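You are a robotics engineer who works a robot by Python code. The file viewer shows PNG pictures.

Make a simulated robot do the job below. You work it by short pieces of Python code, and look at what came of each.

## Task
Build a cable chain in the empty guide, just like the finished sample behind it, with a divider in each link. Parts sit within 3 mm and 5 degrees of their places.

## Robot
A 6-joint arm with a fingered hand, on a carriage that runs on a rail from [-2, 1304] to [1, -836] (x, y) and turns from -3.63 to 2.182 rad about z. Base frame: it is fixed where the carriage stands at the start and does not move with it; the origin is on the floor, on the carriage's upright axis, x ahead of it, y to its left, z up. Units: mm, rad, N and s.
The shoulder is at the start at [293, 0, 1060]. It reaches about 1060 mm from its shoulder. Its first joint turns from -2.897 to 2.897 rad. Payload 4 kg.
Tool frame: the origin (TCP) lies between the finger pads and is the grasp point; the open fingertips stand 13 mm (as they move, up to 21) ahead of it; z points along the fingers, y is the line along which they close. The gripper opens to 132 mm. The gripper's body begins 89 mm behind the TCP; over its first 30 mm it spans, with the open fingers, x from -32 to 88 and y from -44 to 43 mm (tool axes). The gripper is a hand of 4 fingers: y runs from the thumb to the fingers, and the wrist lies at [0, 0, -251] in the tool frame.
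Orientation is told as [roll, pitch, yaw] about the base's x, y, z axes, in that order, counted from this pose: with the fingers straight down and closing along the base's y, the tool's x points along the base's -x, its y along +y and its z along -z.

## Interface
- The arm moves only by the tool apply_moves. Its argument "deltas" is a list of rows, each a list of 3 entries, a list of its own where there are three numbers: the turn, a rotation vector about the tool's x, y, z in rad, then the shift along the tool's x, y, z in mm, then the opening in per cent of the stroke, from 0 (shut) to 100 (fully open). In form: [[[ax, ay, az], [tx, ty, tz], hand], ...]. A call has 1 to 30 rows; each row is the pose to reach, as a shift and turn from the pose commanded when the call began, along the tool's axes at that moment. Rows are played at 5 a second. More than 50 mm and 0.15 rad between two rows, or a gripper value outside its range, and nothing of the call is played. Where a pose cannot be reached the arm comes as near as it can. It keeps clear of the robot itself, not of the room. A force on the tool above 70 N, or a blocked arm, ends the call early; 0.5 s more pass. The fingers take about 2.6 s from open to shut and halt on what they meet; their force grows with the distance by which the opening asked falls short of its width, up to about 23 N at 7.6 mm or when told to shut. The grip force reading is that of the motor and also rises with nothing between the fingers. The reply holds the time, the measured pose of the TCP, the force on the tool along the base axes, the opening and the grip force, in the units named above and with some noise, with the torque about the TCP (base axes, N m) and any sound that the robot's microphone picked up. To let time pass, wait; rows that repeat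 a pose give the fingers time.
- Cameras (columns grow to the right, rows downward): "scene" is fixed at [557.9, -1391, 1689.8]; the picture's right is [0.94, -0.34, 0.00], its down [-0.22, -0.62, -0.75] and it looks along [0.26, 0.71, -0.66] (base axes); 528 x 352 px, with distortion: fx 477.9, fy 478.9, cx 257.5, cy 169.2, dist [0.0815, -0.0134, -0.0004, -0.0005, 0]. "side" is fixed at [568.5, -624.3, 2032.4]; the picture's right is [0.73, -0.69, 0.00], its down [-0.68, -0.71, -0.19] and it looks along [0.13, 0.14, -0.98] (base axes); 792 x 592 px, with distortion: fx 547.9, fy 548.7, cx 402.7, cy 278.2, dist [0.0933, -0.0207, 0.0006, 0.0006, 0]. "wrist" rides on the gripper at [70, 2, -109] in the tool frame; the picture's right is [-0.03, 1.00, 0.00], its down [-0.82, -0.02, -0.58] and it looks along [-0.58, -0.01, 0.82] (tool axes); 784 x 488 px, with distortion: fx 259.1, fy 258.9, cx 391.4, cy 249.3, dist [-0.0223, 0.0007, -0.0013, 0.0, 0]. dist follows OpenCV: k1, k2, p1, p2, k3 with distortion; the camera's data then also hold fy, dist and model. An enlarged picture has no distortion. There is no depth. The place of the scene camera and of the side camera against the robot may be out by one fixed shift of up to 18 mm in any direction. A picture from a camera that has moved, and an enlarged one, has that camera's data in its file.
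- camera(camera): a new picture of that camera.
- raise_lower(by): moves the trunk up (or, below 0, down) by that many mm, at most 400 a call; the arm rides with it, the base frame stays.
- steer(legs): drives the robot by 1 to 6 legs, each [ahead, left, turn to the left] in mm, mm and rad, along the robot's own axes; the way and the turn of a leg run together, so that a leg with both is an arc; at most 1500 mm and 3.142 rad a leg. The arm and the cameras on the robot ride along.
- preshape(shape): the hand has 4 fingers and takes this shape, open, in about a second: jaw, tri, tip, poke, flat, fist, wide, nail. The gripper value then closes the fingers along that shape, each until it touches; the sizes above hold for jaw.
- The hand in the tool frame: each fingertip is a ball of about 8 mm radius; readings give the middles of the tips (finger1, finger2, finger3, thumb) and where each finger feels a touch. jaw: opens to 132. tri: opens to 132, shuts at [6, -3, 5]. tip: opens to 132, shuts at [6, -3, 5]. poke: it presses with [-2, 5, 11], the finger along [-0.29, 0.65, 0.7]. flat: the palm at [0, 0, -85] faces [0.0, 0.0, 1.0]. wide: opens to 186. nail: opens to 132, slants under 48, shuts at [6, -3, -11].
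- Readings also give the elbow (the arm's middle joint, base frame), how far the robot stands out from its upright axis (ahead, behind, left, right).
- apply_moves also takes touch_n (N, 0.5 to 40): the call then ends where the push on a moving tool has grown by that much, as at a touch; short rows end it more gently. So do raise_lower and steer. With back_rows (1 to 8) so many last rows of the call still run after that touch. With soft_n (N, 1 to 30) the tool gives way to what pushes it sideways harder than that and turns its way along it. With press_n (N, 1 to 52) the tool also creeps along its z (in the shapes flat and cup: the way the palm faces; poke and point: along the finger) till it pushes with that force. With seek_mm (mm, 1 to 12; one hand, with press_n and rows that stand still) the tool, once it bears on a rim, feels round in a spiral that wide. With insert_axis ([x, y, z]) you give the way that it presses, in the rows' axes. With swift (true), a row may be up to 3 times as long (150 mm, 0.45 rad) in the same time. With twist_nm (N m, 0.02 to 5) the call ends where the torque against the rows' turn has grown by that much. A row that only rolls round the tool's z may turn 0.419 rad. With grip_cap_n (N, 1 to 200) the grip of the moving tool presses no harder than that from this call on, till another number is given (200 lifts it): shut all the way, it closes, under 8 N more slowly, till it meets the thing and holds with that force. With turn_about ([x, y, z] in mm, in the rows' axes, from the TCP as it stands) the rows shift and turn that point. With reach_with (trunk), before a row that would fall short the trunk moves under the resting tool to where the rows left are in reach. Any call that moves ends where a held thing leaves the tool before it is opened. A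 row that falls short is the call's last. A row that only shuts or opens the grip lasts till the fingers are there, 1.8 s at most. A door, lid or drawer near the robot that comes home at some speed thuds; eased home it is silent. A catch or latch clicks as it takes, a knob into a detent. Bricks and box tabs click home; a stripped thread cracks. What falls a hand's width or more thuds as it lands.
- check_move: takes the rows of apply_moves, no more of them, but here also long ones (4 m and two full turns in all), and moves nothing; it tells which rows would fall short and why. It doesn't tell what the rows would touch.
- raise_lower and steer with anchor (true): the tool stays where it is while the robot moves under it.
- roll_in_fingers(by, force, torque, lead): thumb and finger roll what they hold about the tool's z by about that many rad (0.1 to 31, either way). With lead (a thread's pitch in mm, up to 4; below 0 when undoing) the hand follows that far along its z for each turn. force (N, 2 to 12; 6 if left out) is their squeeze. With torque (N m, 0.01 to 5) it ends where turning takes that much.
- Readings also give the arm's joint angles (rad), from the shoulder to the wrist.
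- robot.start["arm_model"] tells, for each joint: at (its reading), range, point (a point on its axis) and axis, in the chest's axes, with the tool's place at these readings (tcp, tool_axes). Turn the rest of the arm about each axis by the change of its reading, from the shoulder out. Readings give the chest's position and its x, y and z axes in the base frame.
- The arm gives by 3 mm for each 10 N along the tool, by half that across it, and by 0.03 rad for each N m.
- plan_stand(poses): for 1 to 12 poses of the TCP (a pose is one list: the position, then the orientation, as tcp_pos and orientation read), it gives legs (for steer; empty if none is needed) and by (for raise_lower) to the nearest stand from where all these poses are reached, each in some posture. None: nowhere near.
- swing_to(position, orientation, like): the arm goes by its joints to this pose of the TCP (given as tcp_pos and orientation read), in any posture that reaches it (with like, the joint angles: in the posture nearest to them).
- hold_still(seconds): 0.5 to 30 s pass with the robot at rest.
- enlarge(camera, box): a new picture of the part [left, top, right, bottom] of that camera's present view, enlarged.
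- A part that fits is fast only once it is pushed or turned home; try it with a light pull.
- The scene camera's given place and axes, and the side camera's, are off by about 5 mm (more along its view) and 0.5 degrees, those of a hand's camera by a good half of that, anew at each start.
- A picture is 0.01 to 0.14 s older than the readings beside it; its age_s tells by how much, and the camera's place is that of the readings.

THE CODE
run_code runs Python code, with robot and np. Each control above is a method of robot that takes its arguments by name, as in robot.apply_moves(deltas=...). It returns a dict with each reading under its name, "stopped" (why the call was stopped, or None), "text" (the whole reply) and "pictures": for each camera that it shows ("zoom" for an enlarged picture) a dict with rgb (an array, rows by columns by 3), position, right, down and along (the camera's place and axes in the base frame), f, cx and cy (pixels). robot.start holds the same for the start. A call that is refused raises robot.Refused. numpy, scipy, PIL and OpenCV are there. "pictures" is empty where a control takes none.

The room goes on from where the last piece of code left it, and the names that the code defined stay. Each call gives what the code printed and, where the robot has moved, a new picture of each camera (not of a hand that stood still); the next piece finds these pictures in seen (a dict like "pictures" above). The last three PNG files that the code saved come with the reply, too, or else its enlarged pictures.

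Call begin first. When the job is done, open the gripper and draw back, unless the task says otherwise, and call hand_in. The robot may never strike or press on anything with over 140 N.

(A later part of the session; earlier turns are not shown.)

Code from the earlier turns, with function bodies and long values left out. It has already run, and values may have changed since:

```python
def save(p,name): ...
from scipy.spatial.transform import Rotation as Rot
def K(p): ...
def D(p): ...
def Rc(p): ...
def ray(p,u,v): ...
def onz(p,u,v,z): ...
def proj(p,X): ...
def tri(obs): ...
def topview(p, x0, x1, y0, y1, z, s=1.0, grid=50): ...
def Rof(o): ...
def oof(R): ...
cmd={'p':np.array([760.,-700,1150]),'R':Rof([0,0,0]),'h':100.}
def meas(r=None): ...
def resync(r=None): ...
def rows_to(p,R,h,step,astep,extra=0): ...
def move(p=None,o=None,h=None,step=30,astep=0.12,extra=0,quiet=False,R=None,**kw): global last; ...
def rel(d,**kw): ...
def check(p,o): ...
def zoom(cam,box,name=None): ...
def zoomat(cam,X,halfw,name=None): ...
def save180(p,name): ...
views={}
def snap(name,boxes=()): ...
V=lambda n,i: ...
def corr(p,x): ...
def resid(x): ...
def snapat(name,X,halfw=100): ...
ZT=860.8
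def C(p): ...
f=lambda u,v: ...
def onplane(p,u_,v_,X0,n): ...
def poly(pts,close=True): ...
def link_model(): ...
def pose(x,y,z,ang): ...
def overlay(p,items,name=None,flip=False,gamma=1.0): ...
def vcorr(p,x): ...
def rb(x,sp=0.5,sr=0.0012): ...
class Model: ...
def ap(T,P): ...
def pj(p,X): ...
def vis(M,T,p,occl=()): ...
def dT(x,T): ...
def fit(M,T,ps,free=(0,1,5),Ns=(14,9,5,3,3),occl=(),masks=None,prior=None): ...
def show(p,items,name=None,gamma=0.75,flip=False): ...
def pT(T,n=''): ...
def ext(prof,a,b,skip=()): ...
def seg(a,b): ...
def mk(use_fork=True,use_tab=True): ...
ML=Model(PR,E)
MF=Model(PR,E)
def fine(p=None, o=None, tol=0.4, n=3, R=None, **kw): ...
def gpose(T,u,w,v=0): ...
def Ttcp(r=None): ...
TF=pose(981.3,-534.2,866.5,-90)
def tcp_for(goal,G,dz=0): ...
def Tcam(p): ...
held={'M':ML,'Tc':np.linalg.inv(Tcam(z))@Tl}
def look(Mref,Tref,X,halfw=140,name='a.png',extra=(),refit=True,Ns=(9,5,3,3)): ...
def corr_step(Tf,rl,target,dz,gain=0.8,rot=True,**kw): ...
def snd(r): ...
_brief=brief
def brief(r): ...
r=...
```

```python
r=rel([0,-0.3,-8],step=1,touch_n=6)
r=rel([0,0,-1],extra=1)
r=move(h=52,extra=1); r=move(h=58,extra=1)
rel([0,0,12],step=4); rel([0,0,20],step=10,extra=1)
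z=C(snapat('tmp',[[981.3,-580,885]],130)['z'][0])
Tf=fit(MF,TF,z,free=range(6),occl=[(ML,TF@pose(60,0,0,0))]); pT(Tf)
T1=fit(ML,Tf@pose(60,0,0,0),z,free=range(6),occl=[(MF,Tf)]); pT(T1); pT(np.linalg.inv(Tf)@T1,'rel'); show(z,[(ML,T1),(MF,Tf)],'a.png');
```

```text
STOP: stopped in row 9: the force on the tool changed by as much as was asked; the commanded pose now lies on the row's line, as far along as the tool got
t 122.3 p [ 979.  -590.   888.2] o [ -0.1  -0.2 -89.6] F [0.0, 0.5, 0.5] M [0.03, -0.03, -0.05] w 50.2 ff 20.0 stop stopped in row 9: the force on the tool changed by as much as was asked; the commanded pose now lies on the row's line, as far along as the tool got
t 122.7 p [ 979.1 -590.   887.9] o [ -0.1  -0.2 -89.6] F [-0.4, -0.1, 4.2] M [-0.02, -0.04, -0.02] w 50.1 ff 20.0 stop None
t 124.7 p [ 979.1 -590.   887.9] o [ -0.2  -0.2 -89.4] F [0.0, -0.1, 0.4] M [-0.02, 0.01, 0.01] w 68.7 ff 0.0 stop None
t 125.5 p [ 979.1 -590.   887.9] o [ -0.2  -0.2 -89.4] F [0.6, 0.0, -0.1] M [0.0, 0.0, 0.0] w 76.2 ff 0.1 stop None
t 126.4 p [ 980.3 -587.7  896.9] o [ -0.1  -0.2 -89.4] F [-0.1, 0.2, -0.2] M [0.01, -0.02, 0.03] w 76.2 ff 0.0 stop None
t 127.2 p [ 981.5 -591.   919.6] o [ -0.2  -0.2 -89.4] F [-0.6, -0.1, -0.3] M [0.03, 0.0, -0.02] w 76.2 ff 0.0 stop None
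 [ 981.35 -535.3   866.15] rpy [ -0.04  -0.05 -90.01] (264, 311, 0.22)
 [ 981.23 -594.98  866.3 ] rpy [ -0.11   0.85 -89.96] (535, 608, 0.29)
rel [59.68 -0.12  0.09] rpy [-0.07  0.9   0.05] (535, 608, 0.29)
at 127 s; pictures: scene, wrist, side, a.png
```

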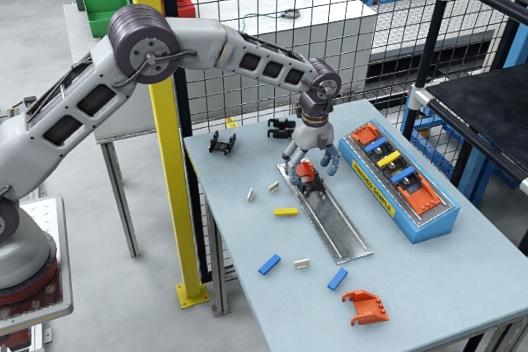

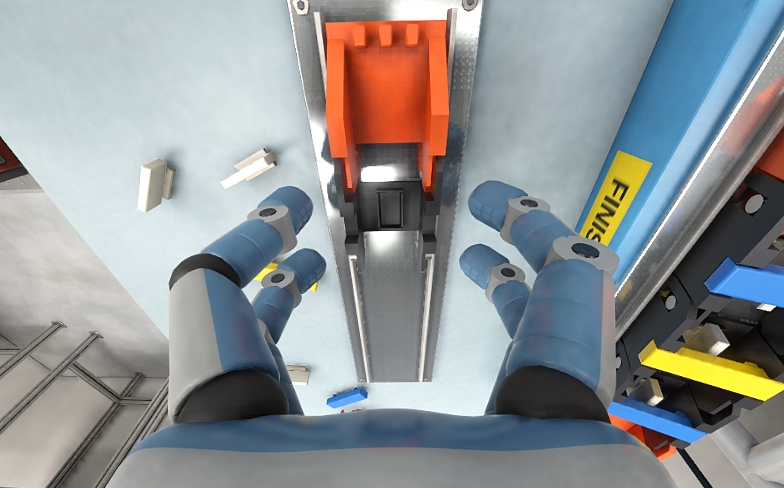

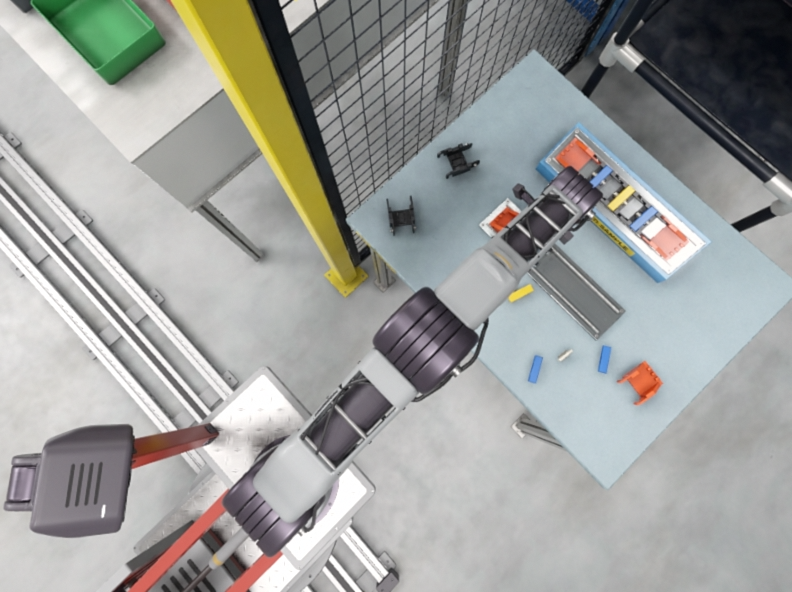

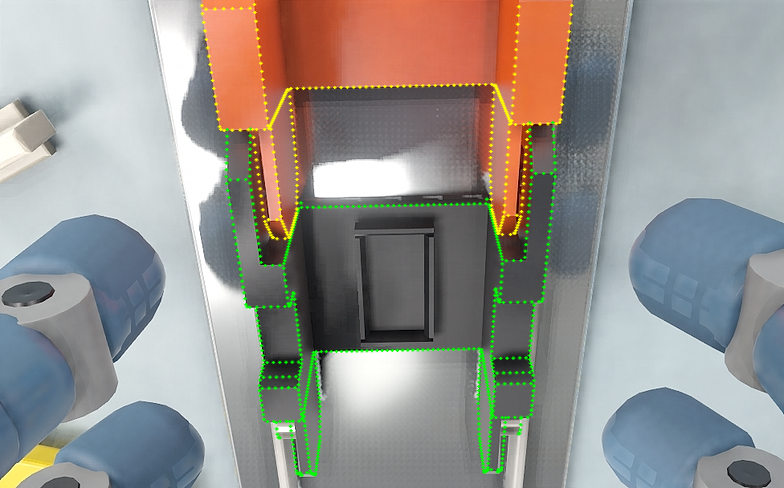

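```python
rel([0,0,35],quiet=True); move([945,-580,955],[0,-10,0],quiet=True); move([940,-580,925],[0,-35,0],step=10,extra=2)
v=snapat('J1side',[[955,-575,882]],90); z=C(v['z'][0])
Tf=fit(MF,TF,z,free=(0,1,2,5),occl=[(ML,TF@pose(60,0,0,0))]); pT(Tf)
T1=fit(ML,Tf@pose(60,0,0,0),z,free=range(6),occl=[(MF,Tf)]); pT(T1); pT(np.linalg.inv(Tf)@T1,'rel'); show(z,[(ML,T1),(MF,Tf)],'a.png',flip=True); save180(z,'b.png')
```

```text
t 132.8 p [ 941.4 -577.3  924.2] o [  0.1 -34.7  -0.2] F [-0.2, 0.8, 0.2] M [-0.01, 0.0, 0.02] w 76.2 ff 0.1 stop None
 [ 979.18 -534.3   866.71] rpy [  0.     0.   -89.97] (251, 323, 0.4)
 [ 979.59 -594.49  866.4 ] rpy [  0.04   0.06 -89.96] (536, 592, 0.43)
rel [60.19  0.37 -0.31] rpy [0.04 0.06 0.01] (536, 592, 0.43)
at 133 s; pictures: scene, wrist, side, a.png, b.png
```

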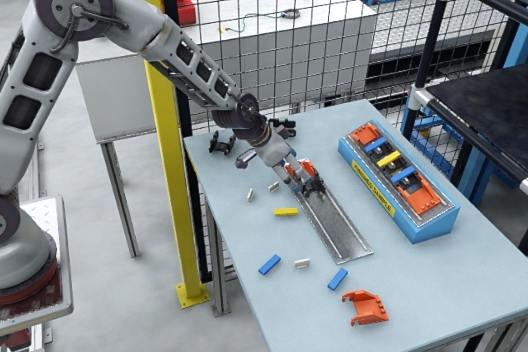

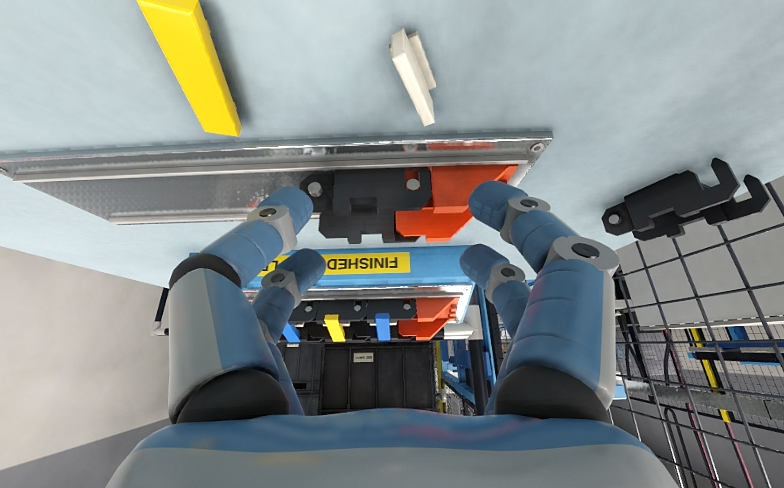

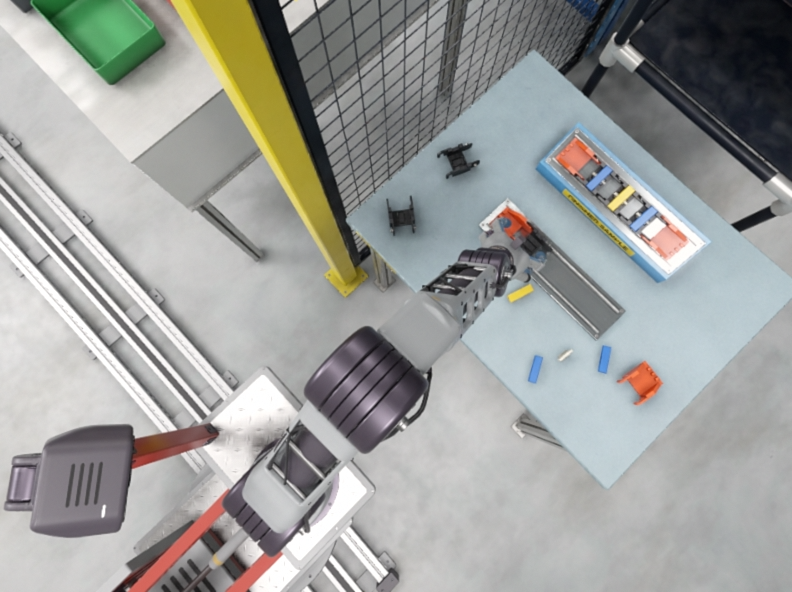

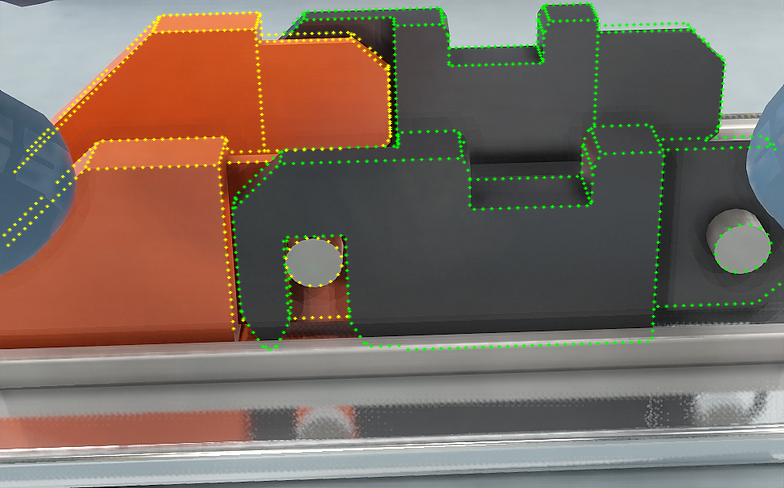

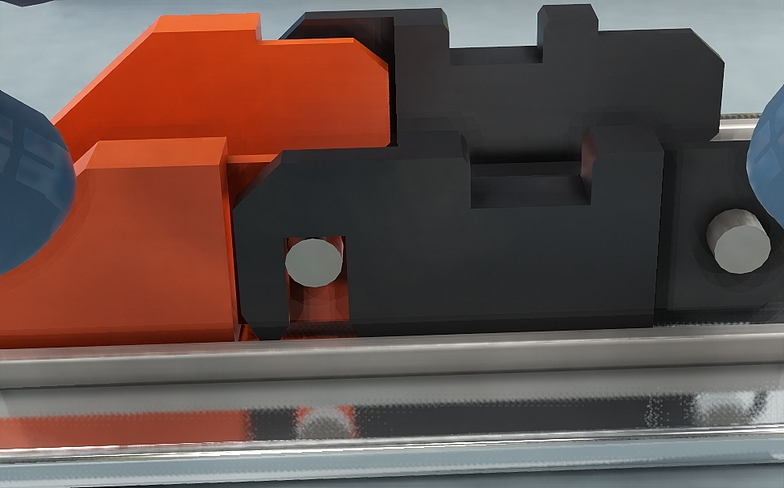

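```python
move([930,-580,970],[0,0,0],step=20,quiet=True)
move([860,-450,970],[0,0,-126],quiet=True)
TA=pose(820,-355,ZT,-126.6)
p,o=gpose(TA,-5,22); move(p+[0,0,65],o,h=62,step=15,extra=2)
z=C(snapat('Apre',ap(TA,[0,0,20]),120)['z'][0])
TA=fit(ML,TA,z,free=(0,1,5),Ns=(40,30,20,14,9,5)); TA=fit(ML,TA,z,free=(0,1,2,5)); pT(TA); show(z,[(ML,TA)],'a.png');
```

```text
t 141.0 p [ 825.9 -348.4  948.9] o [  -0.2   -0.2 -126.3] F [0.8, -0.6, -0.6] M [0.0, -0.04, -0.03] w 80.1 ff 0.0 stop None
 [ 823.84 -355.71  861.71] rpy [   0.      0.   -125.63] (706, 786, 0.39)
at 141 s; pictures: scene, wrist, side, a.png
```

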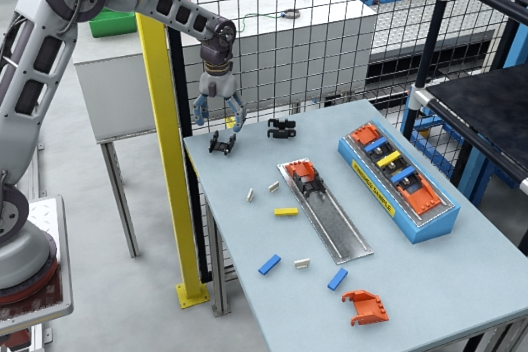

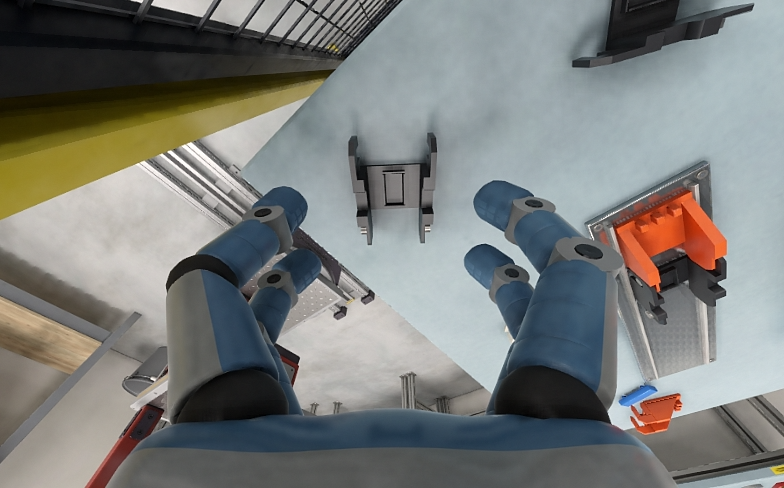

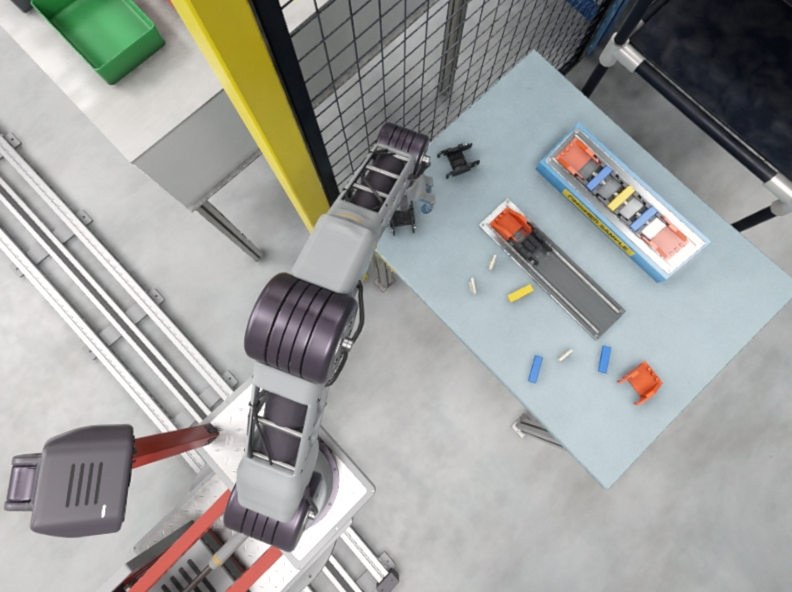

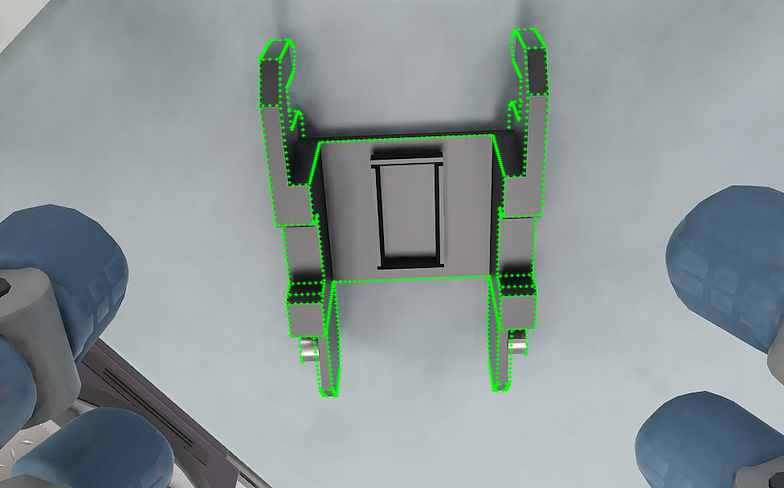

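```python
_move=move
def move(p=None,o=None,h=None,**kw):
    r=_move(p,o,h,**kw)
    if not r['stopped'] and np.linalg.norm(r['contact_force'])<2.5 and kw.get('track',True) and move.track and p is not None:
        pm,Rm=meas(r); cmd['p']=cmd['p']+0.2*(pm-cmd['p'])
        cmd['R']=Rot.from_rotvec(0.2*Rot.from_matrix(Rm@cmd['R'].T).as_rotvec()).as_matrix()@cmd['R']
    return r
move.track=True
def grab(M,T,u,w,name,cap=20,hpre=45,halfw=140):
    T=T.copy();T[2,3]=ZT
    p,o=gpose(T,u,w)
    move(p+[0,0,25],o,step=10,extra=1,quiet=True)
    r=move(p,o,step=4,touch_n=4,extra=1)
    assert not r['stopped']
    move(h=hpre,extra=1,quiet=True); r=move(h=0,extra=2,grip_cap_n=cap); print(r['fingertips'],r.get('touch'))
    z=C(snapat(name,ap(T,[u,0,20]),halfw)['z'][0]); T=fit(M,T,z,free=(0,1,2,5),Ns=(20,14,9,5,3,3)); pT(T,'gripped'); show(z,[(M,T)],'b.png')
    held['M']=M; held['Tc']=np.linalg.inv(Tcam(z))@T
    return T
# mean camera pose in the tool frame
Ts=[np.linalg.inv(np.vstack([np.c_[vw['tcp'][1],vw['tcp'][0]],[0,0,0,1]]))@Tcam(C(vw['full'])) for vw in views.values()]
TC=np.eye(4);TC[:3,3]=np.mean([t[:3,3] for t in Ts],0);TC[:3,:3]=Rot.from_matrix([t[:3,:3] for t in Ts]).mean().as_matrix(); print(TC)
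def look(Mref,Tref,X,halfw=140,name='a.png',extra=(),free=(0,1,2,5),Ns=(9,5,3,3)):
    z=C(snapat('tmp',[X],halfw)['z'][0])
    Tl=Tcam(z)@held['Tc']
    if free:
        Tl=fit(held['M'],Tl,z,free=free,Ns=Ns,occl=[(Mref,Tref)]); ql=fit.q; Tc=np.linalg.inv(Tcam(z))@Tl
        print('  in-hand change',Tc[:3,3]-held['Tc'][:3,3],ql); held['Tc']=Tc
    Tf=fit(Mref,Tref,z,free=(0,1,2,5),occl=[(held['M'],Tl)]+list(extra))
    rel_=np.linalg.inv(Tf)@Tl
    pT(Tf,'  ref'); print('  held in ref frame',rel_[:3,3],Rot.from_matrix(rel_[:3,:3]).as_euler('xyz',degrees=True),'cmd',cmd['p'])
    show(z,[(held['M'],Tl),(Mref,Tf)]+list(extra),name); look.z=z
    return Tl,Tf,rel_
def carry(goal,dz,zsafe=945):
    G=TC@held['Tc']; p,R=tcp_for(goal,G,dz)
    rel([0,0,12],step=4,quiet=True); move([cmd['p'][0],cmd['p'][1],zsafe],step=15,quiet=True)
    move([p[0],p[1],zsafe],R=R,step=25,astep=0.1,quiet=True); return move(p,R=R,step=3,extra=2)
T=grab(ML,TA,-5,22,'Agrip')
T1=TF@pose(60,0,0,0)
carry(T1@pose(60,0,0,0),36)
Tl,Tf,rl=look(ML,T1,[981.3,-635,900],extra=[(MF,TF)])
```

```text
[[  -0.03   -0.81   -0.58   73.74]
 [   1.     -0.03   -0.02    2.2 ]
 [  -0.     -0.58    0.81 -110.02]
 [   0.      0.      0.      1.  ]]
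t 144.2 p [ 828.2 -350.1  882.7] o [  -0.2   -0.2 -125.9] F [-0.8, 0.0, 1.0] M [-0.04, -0.02, 0.01] w 80.1 ff 0.0 stop None
t 146.8 p [ 828.  -350.2  882.6] o [  -0.2   -0.2 -125.9] F [-0.8, -0.5, 0.2] M [0.0, 0.01, 0.02] w 50.3 ff 20.6 stop None
[[18.4, 32.6, 5.3], [-17.9, 32.9, 5.5], [-17.5, -33.4, 4.7], [18.9, -33.0, 5.7]] [[17.9, 29.5, 4.9], [-18.6, 27.9, 4.5], [-17.6, -27.1, 5.0], [19.2, -27.5, 5.5]]
gripped [ 824.67 -356.29  862.15] rpy [   0.      0.   -126.46] (618, 770, 0.5)
t 154.0 p [ 982.3 -646.2  925.7] o [ -0.3   0.1 -89.6] F [-0.7, -0.1, 0.2] M [0.0, 0.0, -0.01] w 50.3 ff 19.8 stop None
  in-hand change [-0.    0.24  0.01] (550, 653, 0.67)
  ref [ 981.52 -594.38  867.08] rpy [  0.     0.   -89.96] (334, 379, 0.27)
  held in ref frame [58.36  0.61 35.67] [-0.01  0.17 -0.05] cmd [ 980.89 -647.13  925.11]
at 154 s; pictures: scene, wrist, side, b.png, a.png
```

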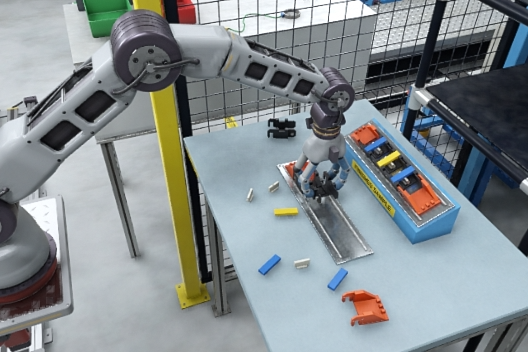

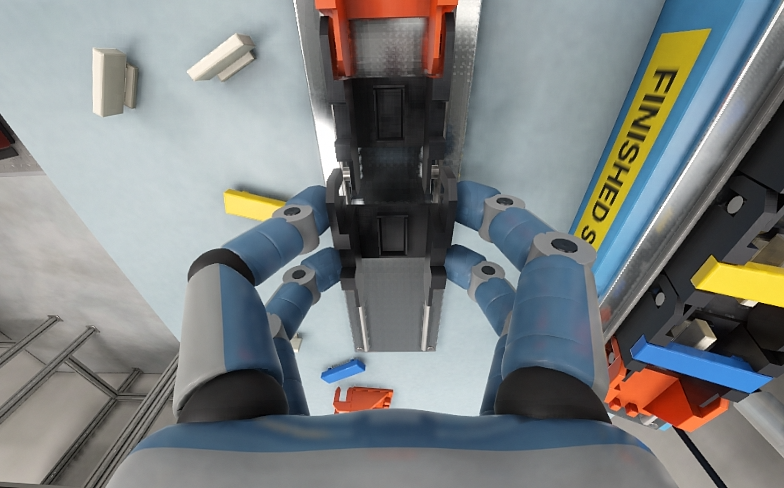

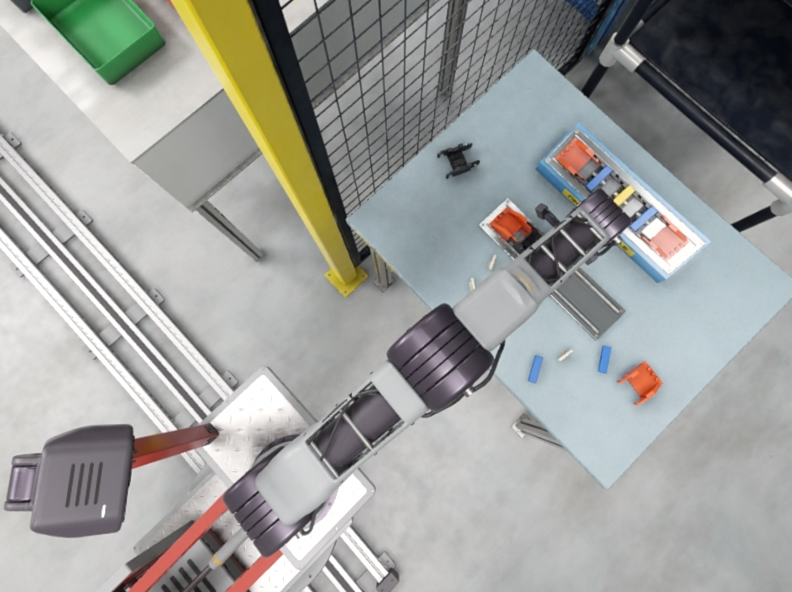

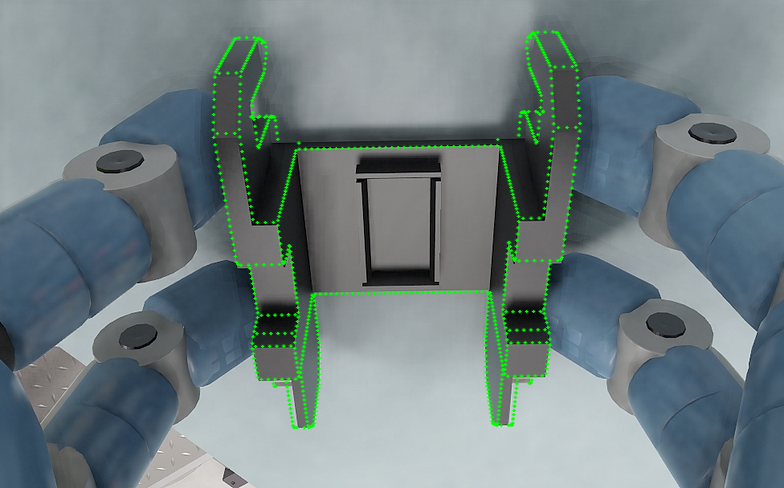

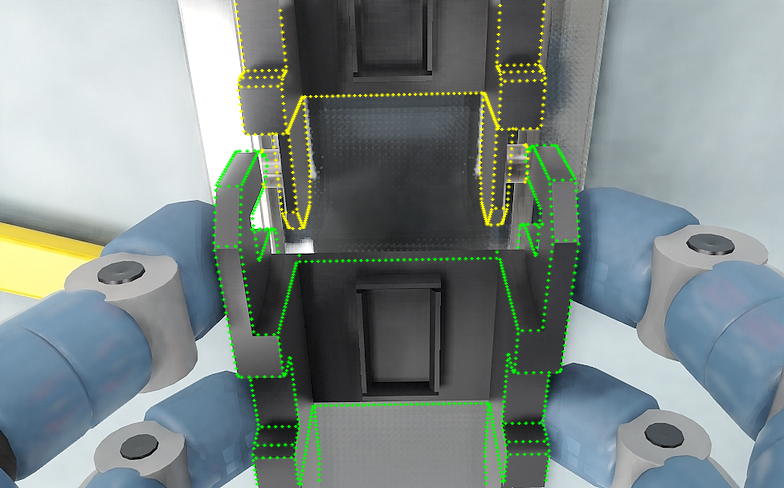

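```python
def descend(Mref,Tref,X,levels,target=(60,0),extra=(),tn=5,halfw=140):
    global Tl,Tf,rl
    for lv in levels:
        dz=lv-rl[2,3]
        r=corr_step(Tf,rl,target,dz,gain=0.7,rot=False,step=1,touch_n=tn)
        Tl,Tf,rl=look(Mref,Tref,X,extra=extra,halfw=halfw)
        if r['stopped']: return False
    return True
X=[981.3,-635,895]
ok=descend(ML,T1,X,[33,30.5],extra=[(MF,TF)])
if ok and abs(rl[0,3]-60)<0.9 and abs(rl[1,3])<0.8: ok=descend(ML,T1,X,[24,15,7],extra=[(MF,TF)])
```

```text
t 155.2 p [ 980.2 -647.3  921.3] o [ -0.3   0.1 -89.6] F [0.0, 0.1, -0.7] M [0.0, 0.01, 0.02] w 50.3 ff 20.0 stop None
  in-hand change [-0.02  0.08  0.08] (529, 628, 0.61)
  ref [ 982.5  -595.48  866.81] rpy [  0.     0.   -89.96] (334, 381, 0.26)
  held in ref frame [59.56  0.19 33.  ] [-0.01  0.12 -0.06] cmd [ 980.41 -648.08  922.21]
t 156.4 p [ 980.8 -646.1  918.5] o [ -0.3   0.1 -89.6] F [-0.7, -0.3, -0.4] M [0.01, -0.01, -0.02] w 50.3 ff 20.1 stop None
  in-hand change [ 0.01 -0.2  -0.14] (526, 633, 0.62)
  ref [ 980.49 -595.04  867.91] rpy [  0.     0.   -89.88] (321, 371, 0.28)
  held in ref frame [59.65 -0.46 29.83] [-0.1   0.17 -0.06] cmd [ 980.38 -647.93  919.47]
t 158.2 p [ 980.6 -649.1  914.8] o [ -0.3   0.1 -89.6] F [0.4, -0.1, 0.8] M [-0.01, 0.0, -0.01] w 50.3 ff 19.8 stop None
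  in-hand change [0.   0.22 0.11] (545, 644, 0.55)
  ref [ 980.65 -594.95  867.89] rpy [  0.     0.   -89.84] (310, 363, 0.27)
  held in ref frame [61.37  0.32 24.26] [-0.11  0.18 -0.16] cmd [ 980.68 -648.36  913.88]
t 160.8 p [ 980.2 -648.2  903.3] o [ -0.3   0.1 -89.6] F [0.3, -0.1, -1.1] M [-0.03, -0.03, -0.04] w 50.3 ff 20.5 stop None
  in-hand change [ 0.01 -0.13 -0.05] (574, 646, 0.5)
  ref [ 982.06 -594.25  867.03] rpy [  0.     0.   -89.98] (311, 353, 0.33)
  held in ref frame [60.1  -0.02 13.67] [-0.1   0.2  -0.07] cmd [ 980.41 -647.56  904.35]
t 162.8 p [ 979.  -646.9  896.8] o [ -0.3   0.1 -89.6] F [-0.3, -0.1, 0.2] M [0.0, 0.02, 0.01] w 50.3 ff 20.0 stop None
  in-hand change [0.   0.03 0.09] (539, 614, 0.36)
  ref [ 981.78 -594.62  867.15] rpy [  0.     0.   -89.94] (310, 349, 0.41)
  held in ref frame [59.81 -0.54  7.25] [-0.03  0.15  0.01] cmd [ 980.14 -647.37  897.5 ]
at 163 s; pictures: scene, wrist, side, a.png
```

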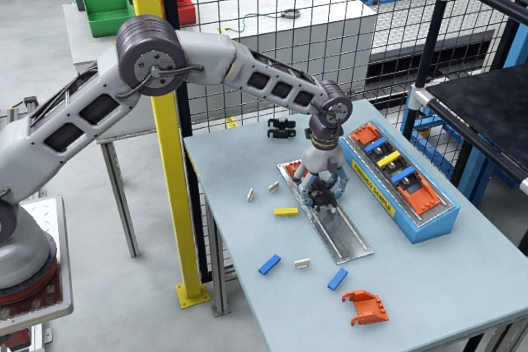

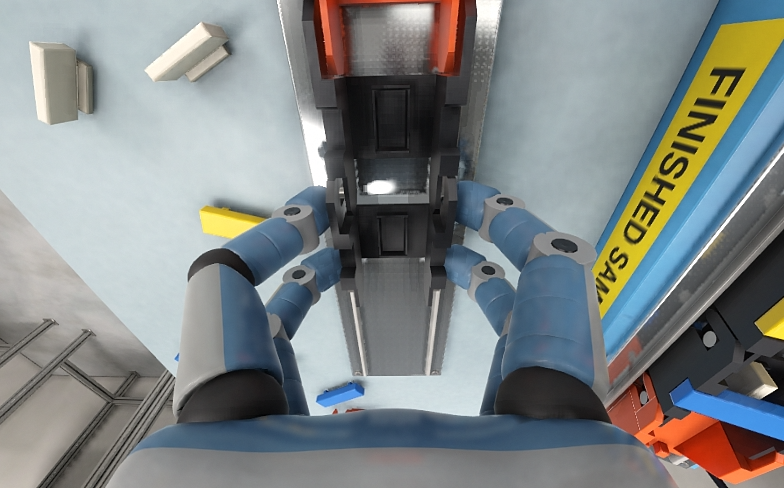

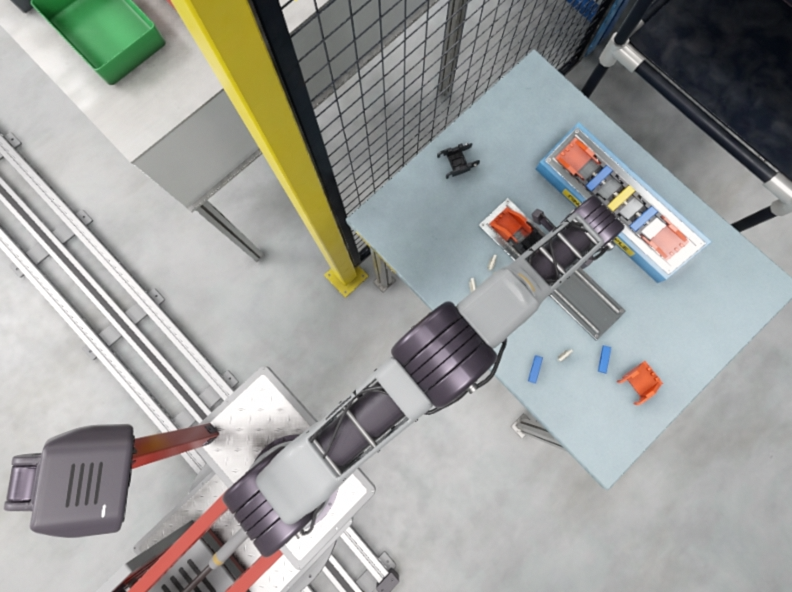

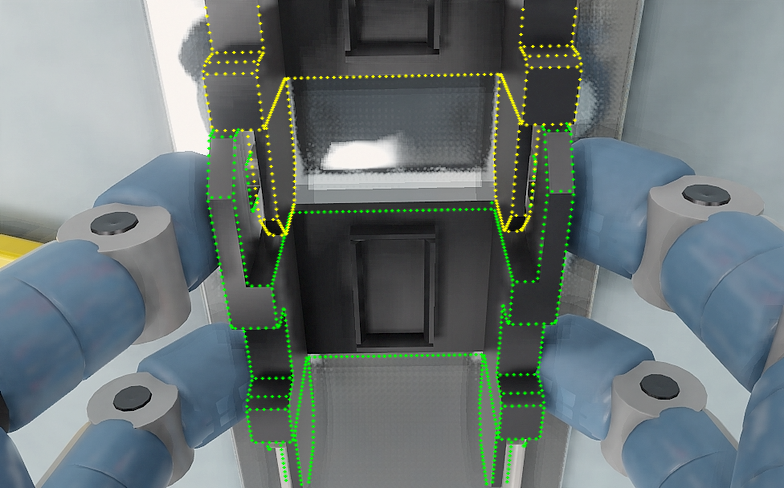

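```python
def seat_release(Mref,Tref,X,extra=(),hopen=56,F=8):
    global Tl,Tf,rl
    r=corr_step(Tf,rl,(60,0),-rl[2,3]-5,gain=0.7,rot=False,step=1,touch_n=6)
    for i in range(5):
        r=rel([0,0,-1.5],extra=2)
        if r['mean force'][2]>F: break
    Tl,Tf,rl=look(Mref,Tref,X,extra=extra,name='b.png')
    assert rl[2,3]<1.0
    rel([0,0,2.5],extra=1,quiet=True); move(h=hopen,extra=1); rel([0,0,12],step=4,quiet=True); rel([0,0,25],step=10,extra=1)
seat_release(ML,T1,X,extra=[(MF,TF)])
T2=T1@pose(60,0,0,0)
z=C(snapat('tmp',[[981.3,-640,885]],140)['z'][0])
Ta=fit(ML,T1,z,free=(0,1,2,5),occl=[(ML,T2),(MF,TF)]);Tb=fit(ML,T2,z,free=(0,1,2,5),occl=[(ML,T1)]); pT(Ta);pT(Tb); show(z,[(ML,Ta),(ML,Tb)],'b.png')
rel([0,0,35],quiet=True)
TCk=pose(1008,-345,ZT,-20)
p,o=gpose(TCk,-5,22); print(check(p,o))
move([960,-480,965],[0,0,-50],quiet=True); move(p+[0,0,65],o,h=62,step=15,extra=2)
z=C(snapat('Cpre',ap(TCk,[0,0,20]),120)['z'][0])
TCk=fit(ML,TCk,z,free=(0,1,5),Ns=(40,30,20,14,9,5)); TCk=fit(ML,TCk,z,free=(0,1,2,5)); pT(TCk); show(z,[(ML,TCk)],'a.png');
```

```text
STOP: stopped in row 12: the force on the tool changed by as much as was asked; the commanded pose now lies on the row's line, as far along as the tool got
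t 165.8 p [ 980.  -646.5  890. ] o [ -0.3   0.1 -89.6] F [-0.6, 0.0, 1.7] M [-0.02, -0.02, -0.02] w 49.7 ff 19.8 stop stopped in row 12: the force on the tool changed by as much as was asked; the commanded pose now lies on the row's line, as far along as the tool got
t 166.5 p [ 981.4 -647.2  888.7] o [ -0.3  -0.1 -89.6] F [0.0, 1.1, 4.7] M [-0.06, 0.04, 0.01] w 49.6 ff 19.6 stop None
t 167.2 p [ 981.1 -647.1  888.6] o [ -0.2  -0.1 -89.6] F [0.9, -0.8, 5.7] M [-0.05, 0.04, 0.04] w 49.5 ff 19.9 stop None
t 167.9 p [ 981.3 -647.3  888.5] o [ -0.2  -0.1 -89.6] F [-0.3, 0.9, 8.7] M [-0.06, 0.02, 0.02] w 49.5 ff 20.2 stop None
t 168.6 p [ 981.4 -647.3  888.4] o [ -0.2  -0.1 -89.6] F [-1.1, -0.1, 10.3] M [-0.03, 0.01, 0.01] w 49.5 ff 19.6 stop None
  in-hand change [-0.2   0.3  -0.38] (510, 586, 0.32)
  ref [ 980.86 -595.07  865.29] rpy [  0.     0.   -89.71] (262, 343, 0.7)
  held in ref frame [59.01 -0.05  1.69] [-0.03  0.09 -0.3 ] cmd [ 980.  -646.5  884. ]
Traceback (most recent call last):
  File "code40", line 10, in <module>
    seat_release(ML,T1,X,extra=[(MF,TF)])
    ~~~~~~~~~~~~^^^^^^^^^^^^^^^^^^^^^^^^^
  File "code40", line 8, in seat_release
    assert rl[2,3]<1.0
           ^^^^^^^^^^^
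AssertionError
at 169 s; pictures: scene, wrist, side, b.png
```

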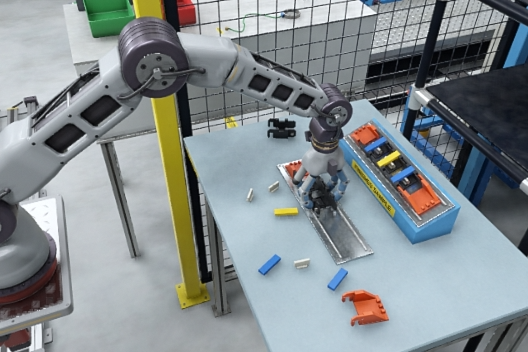

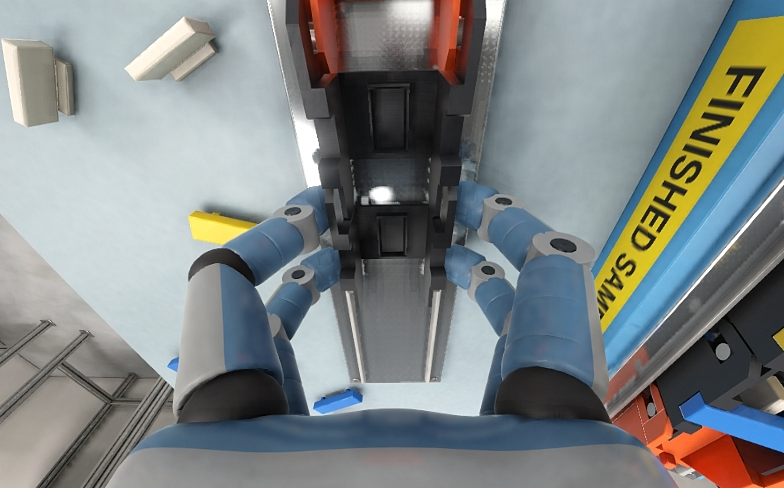

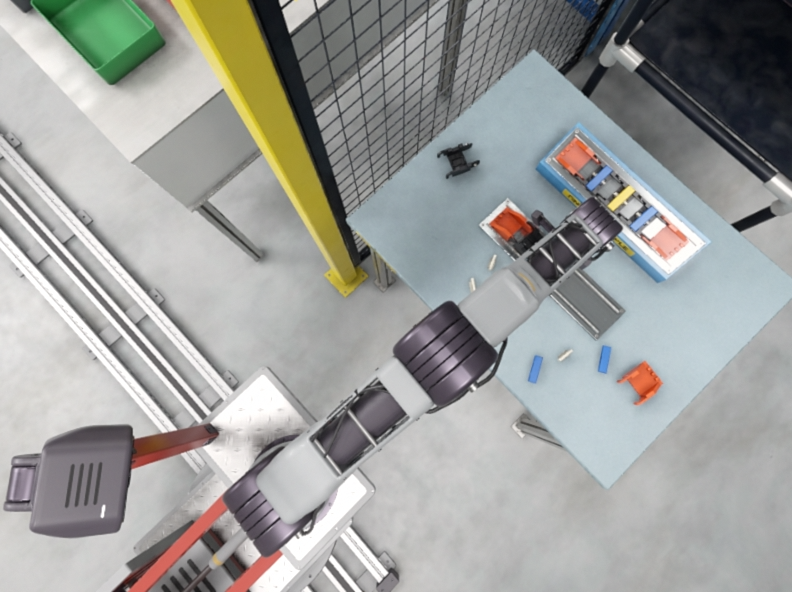

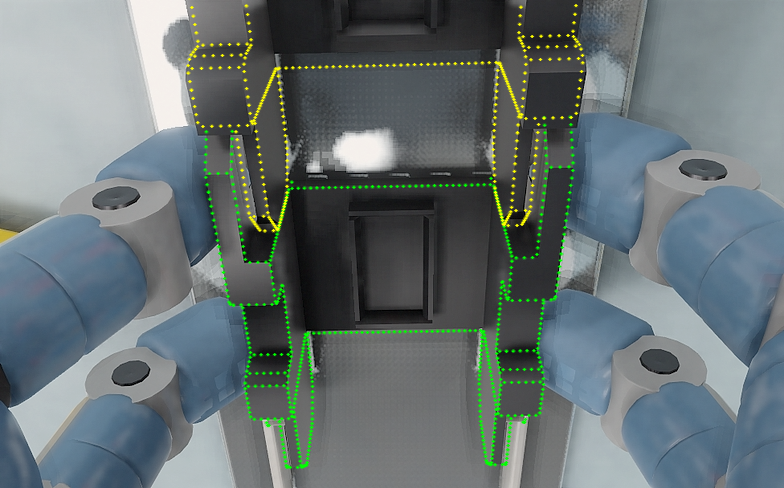

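```python
z=C(zoom('wrist',[232,0,552,200])); Tl=Tcam(z)@held['Tc']
Ta=fit(ML,T1,z,free=range(6),occl=[(ML,Tl),(MF,TF)],Ns=(25,18,14,9,5,3,3)); pT(Ta); pT(Tl); show(z,[(ML,Ta),(ML,Tl)],'a.png')
zs=zoomat('scene',[981,-620,880],44,'b.png')
```

```text
[ 981.7  -595.46  866.1 ] rpy [ -0.09   0.61 -92.07] (355, 529, 0.83)
 [ 981.11 -654.08  866.97] rpy [ -0.03   0.09 -90.01] (355, 529, 0.83)
at 169 s; pictures: a.png, b.png
```

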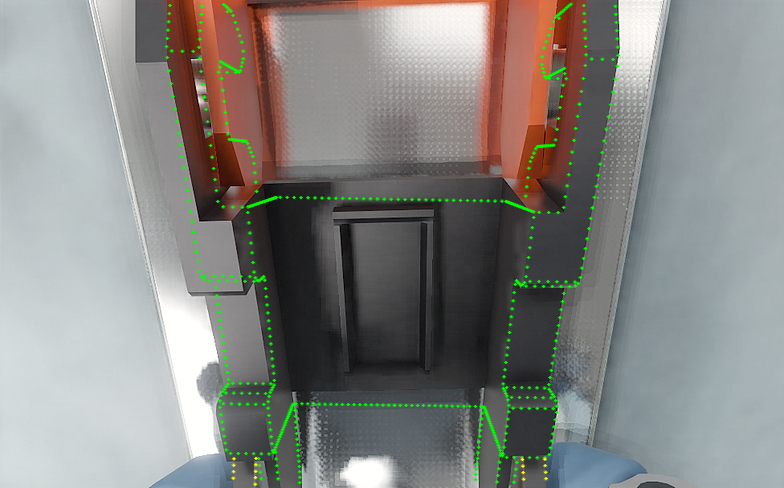

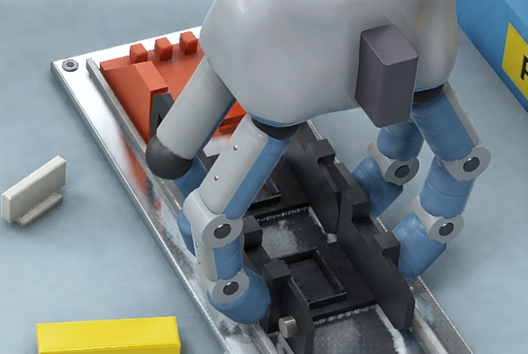

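```python
def tilt(T,deg,u0=18):
    A=np.eye(4);A[:3,:3]=Rot.from_euler('y',deg,degrees=True).as_matrix()
    return T@pose(u0,0,0,0)@A@pose(-u0,0,0,0)
best=None
for d in (3,5,7,9,11,13):
    Ta=fit(ML,tilt(T1,d),z,free=range(6),occl=[(ML,Tl),(MF,TF)],Ns=(14,9,5,3,3)); pT(np.linalg.inv(T1)@Ta,d)
    if best is None or fit.q[0]/fit.q[1]/fit.q[2]>best[0]: best=(fit.q[0]/fit.q[1]/fit.q[2],Ta)
show(z,[(ML,best[1]),(ML,Tl)],'a.png');
```

```text
3 [-2.24 -0.35  2.64] rpy [-0.13  7.97 -0.01] (461, 537, 0.34)
5 [-2.24 -0.35  2.64] rpy [-0.13  7.97 -0.01] (464, 537, 0.35)
7 [-0.39  0.04  4.15] rpy [0.97 4.53 0.04] (383, 531, 1.02)
9 [ 0.51 -0.37  2.31] rpy [-0.18  8.03  0.05] (356, 572, 0.61)
11 [ 0.55 -0.38  2.34] rpy [-0.17  8.53  0.16] (361, 570, 0.59)
13 [ 0.76 -0.23  2.04] rpy [ 0.13 10.22  0.07] (357, 598, 0.87)
at 169 s; pictures: a.png
```

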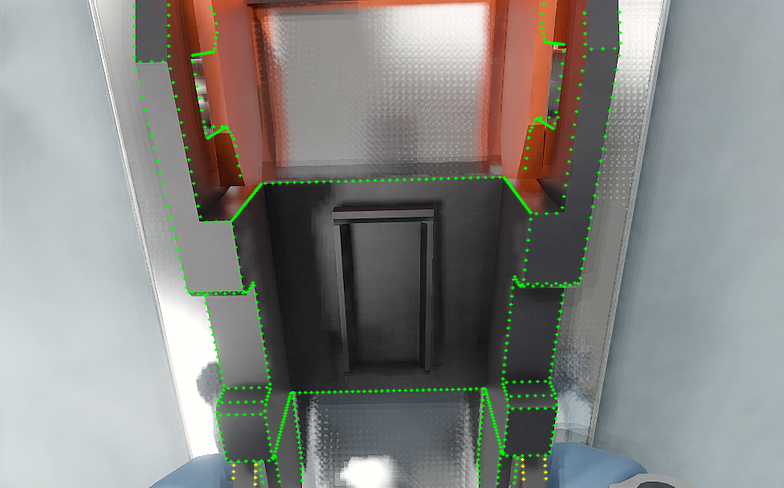

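```python
rel([0,0,4],extra=1,step=1); move(h=56,extra=1); rel([0,0,12],step=4,quiet=True); rel([0,0,25],step=10,extra=1)
T2=T1@pose(60,0,0,0)
def fit_tilt(M,T,z,occl,ds=(0,3,6,9)):
    best=None
    for d in ds:
        Ta=fit(M,tilt(T,d),z,free=range(6),occl=occl,Ns=(18,12,8,5,3,3)); sc=fit.q[0]/fit.q[1]/fit.q[2]
        if best is None or sc>best[0]: best=(sc,Ta,fit.q)
    fit.q=best[2]; return best[1]
z=C(snapat('tmp',[[981.3,-622,885]],150)['z'][0])
Ta=fit_tilt(ML,T1,z,[(ML,T2),(MF,TF)]); pT(np.linalg.inv(T1)@Ta,'L1');Tb=fit_tilt(ML,T2,z,[(ML,T1)]); pT(np.linalg.inv(T2)@Tb,'L2'); show(z,[(ML,Ta),(ML,Tb)],'b.png');
```

```text
t 169.7 p [ 981.2 -647.3  888.7] o [ -0.3  -0.1 -89.6] F [0.5, -0.5, 2.2] M [-0.02, 0.02, 0.03] w 49.5 ff 19.9 stop None
t 171.3 p [ 980.9 -647.   888.1] o [ -0.3   0.1 -89.6] F [0.6, 0.3, -0.8] M [0.04, -0.01, -0.02] w 72.4 ff 0.0 stop None
t 173.3 p [ 981.7 -647.7  924.6] o [ -0.3   0.  -89.4] F [-0.2, -0.5, 0.3] M [0.0, 0.02, 0.0] w 72.4 ff 0.1 stop None
L1 [-0.6   0.1   1.18] rpy [0.   0.62 0.04] (398, 464, 0.24)
L2 [-0.59  0.04  1.16] rpy [-0.05  0.89  0.03] (510, 544, 0.3)
at 173 s; pictures: scene, wrist, side, b.png
```

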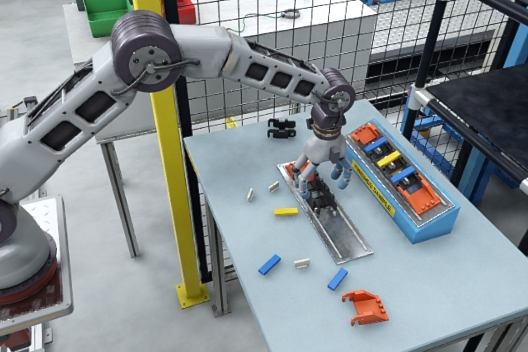

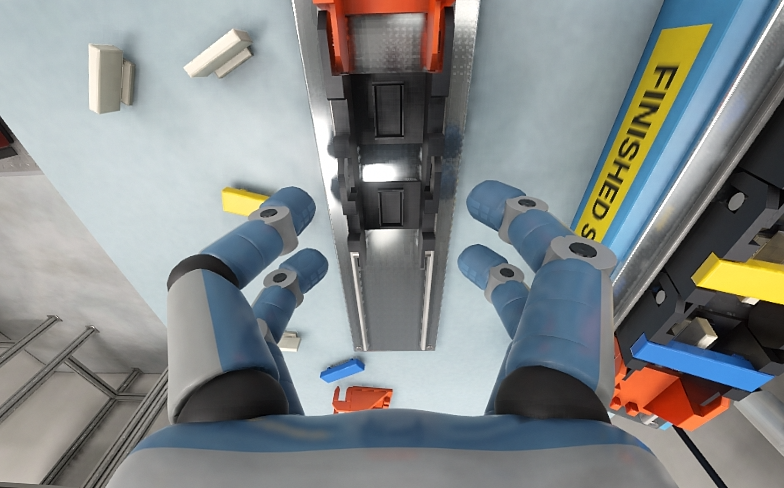

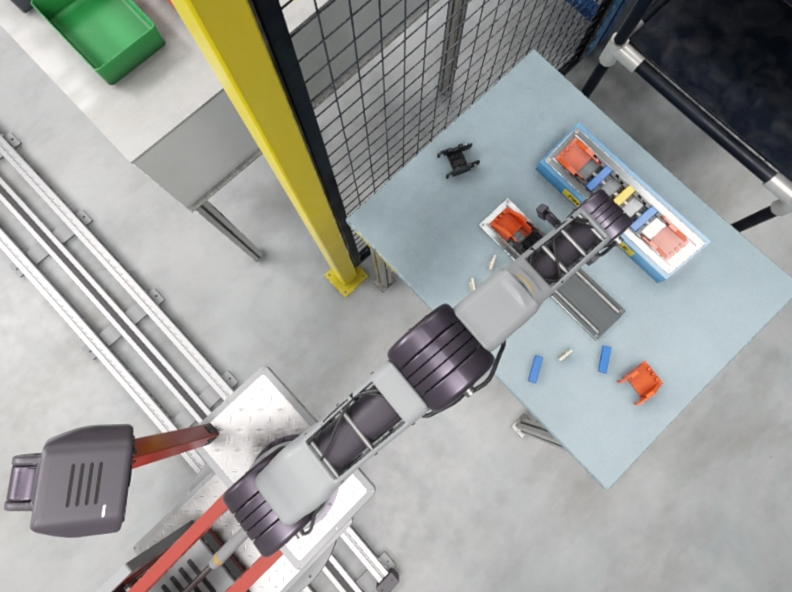

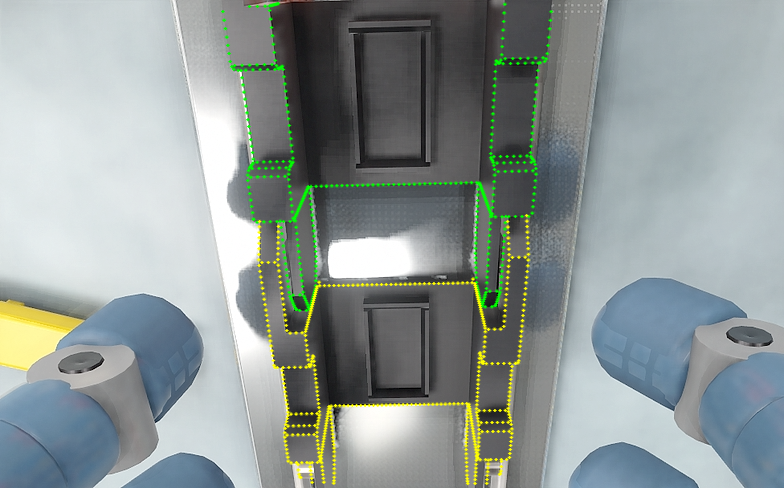

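```python
rel([0,0,35],quiet=True)
TCk=pose(1010,-345,ZT,-20)
p,o=gpose(TCk,-5,22); print(check(p,o))
move([960,-480,965],[0,0,-50],quiet=True); move(p+[0,0,65],o,h=62,step=15,extra=2)
z=C(snapat('Cpre',ap(TCk,[0,0,20]),120)['z'][0])
TCk=fit(ML,TCk,z,free=(0,1,5),Ns=(40,30,20,14,9,5)); TCk=fit(ML,TCk,z,free=(0,1,2,5)); pT(TCk); show(z,[(ML,TCk)],'a.png');
```

```text
every row is in reach
fingertips at the last pose, as now bent (base frame): [[1003.0, -295.0, 878.0], [1037.0, -307.0, 878.0], [1006.0, -392.0, 878.0], [971.0, -379.0, 878.0]]
t 178.2 p [1003.5 -344.5  947.3] o [ -0.1   0.1 -20.1] F [-0.6, -0.5, 0.3] M [-0.01, 0.03, 0.02] w 78.7 ff 0.0 stop None
 [1005.08 -347.61  861.77] rpy [  0.     0.   -22.15] (698, 785, 0.42)
at 178 s; pictures: scene, wrist, side, a.png
```

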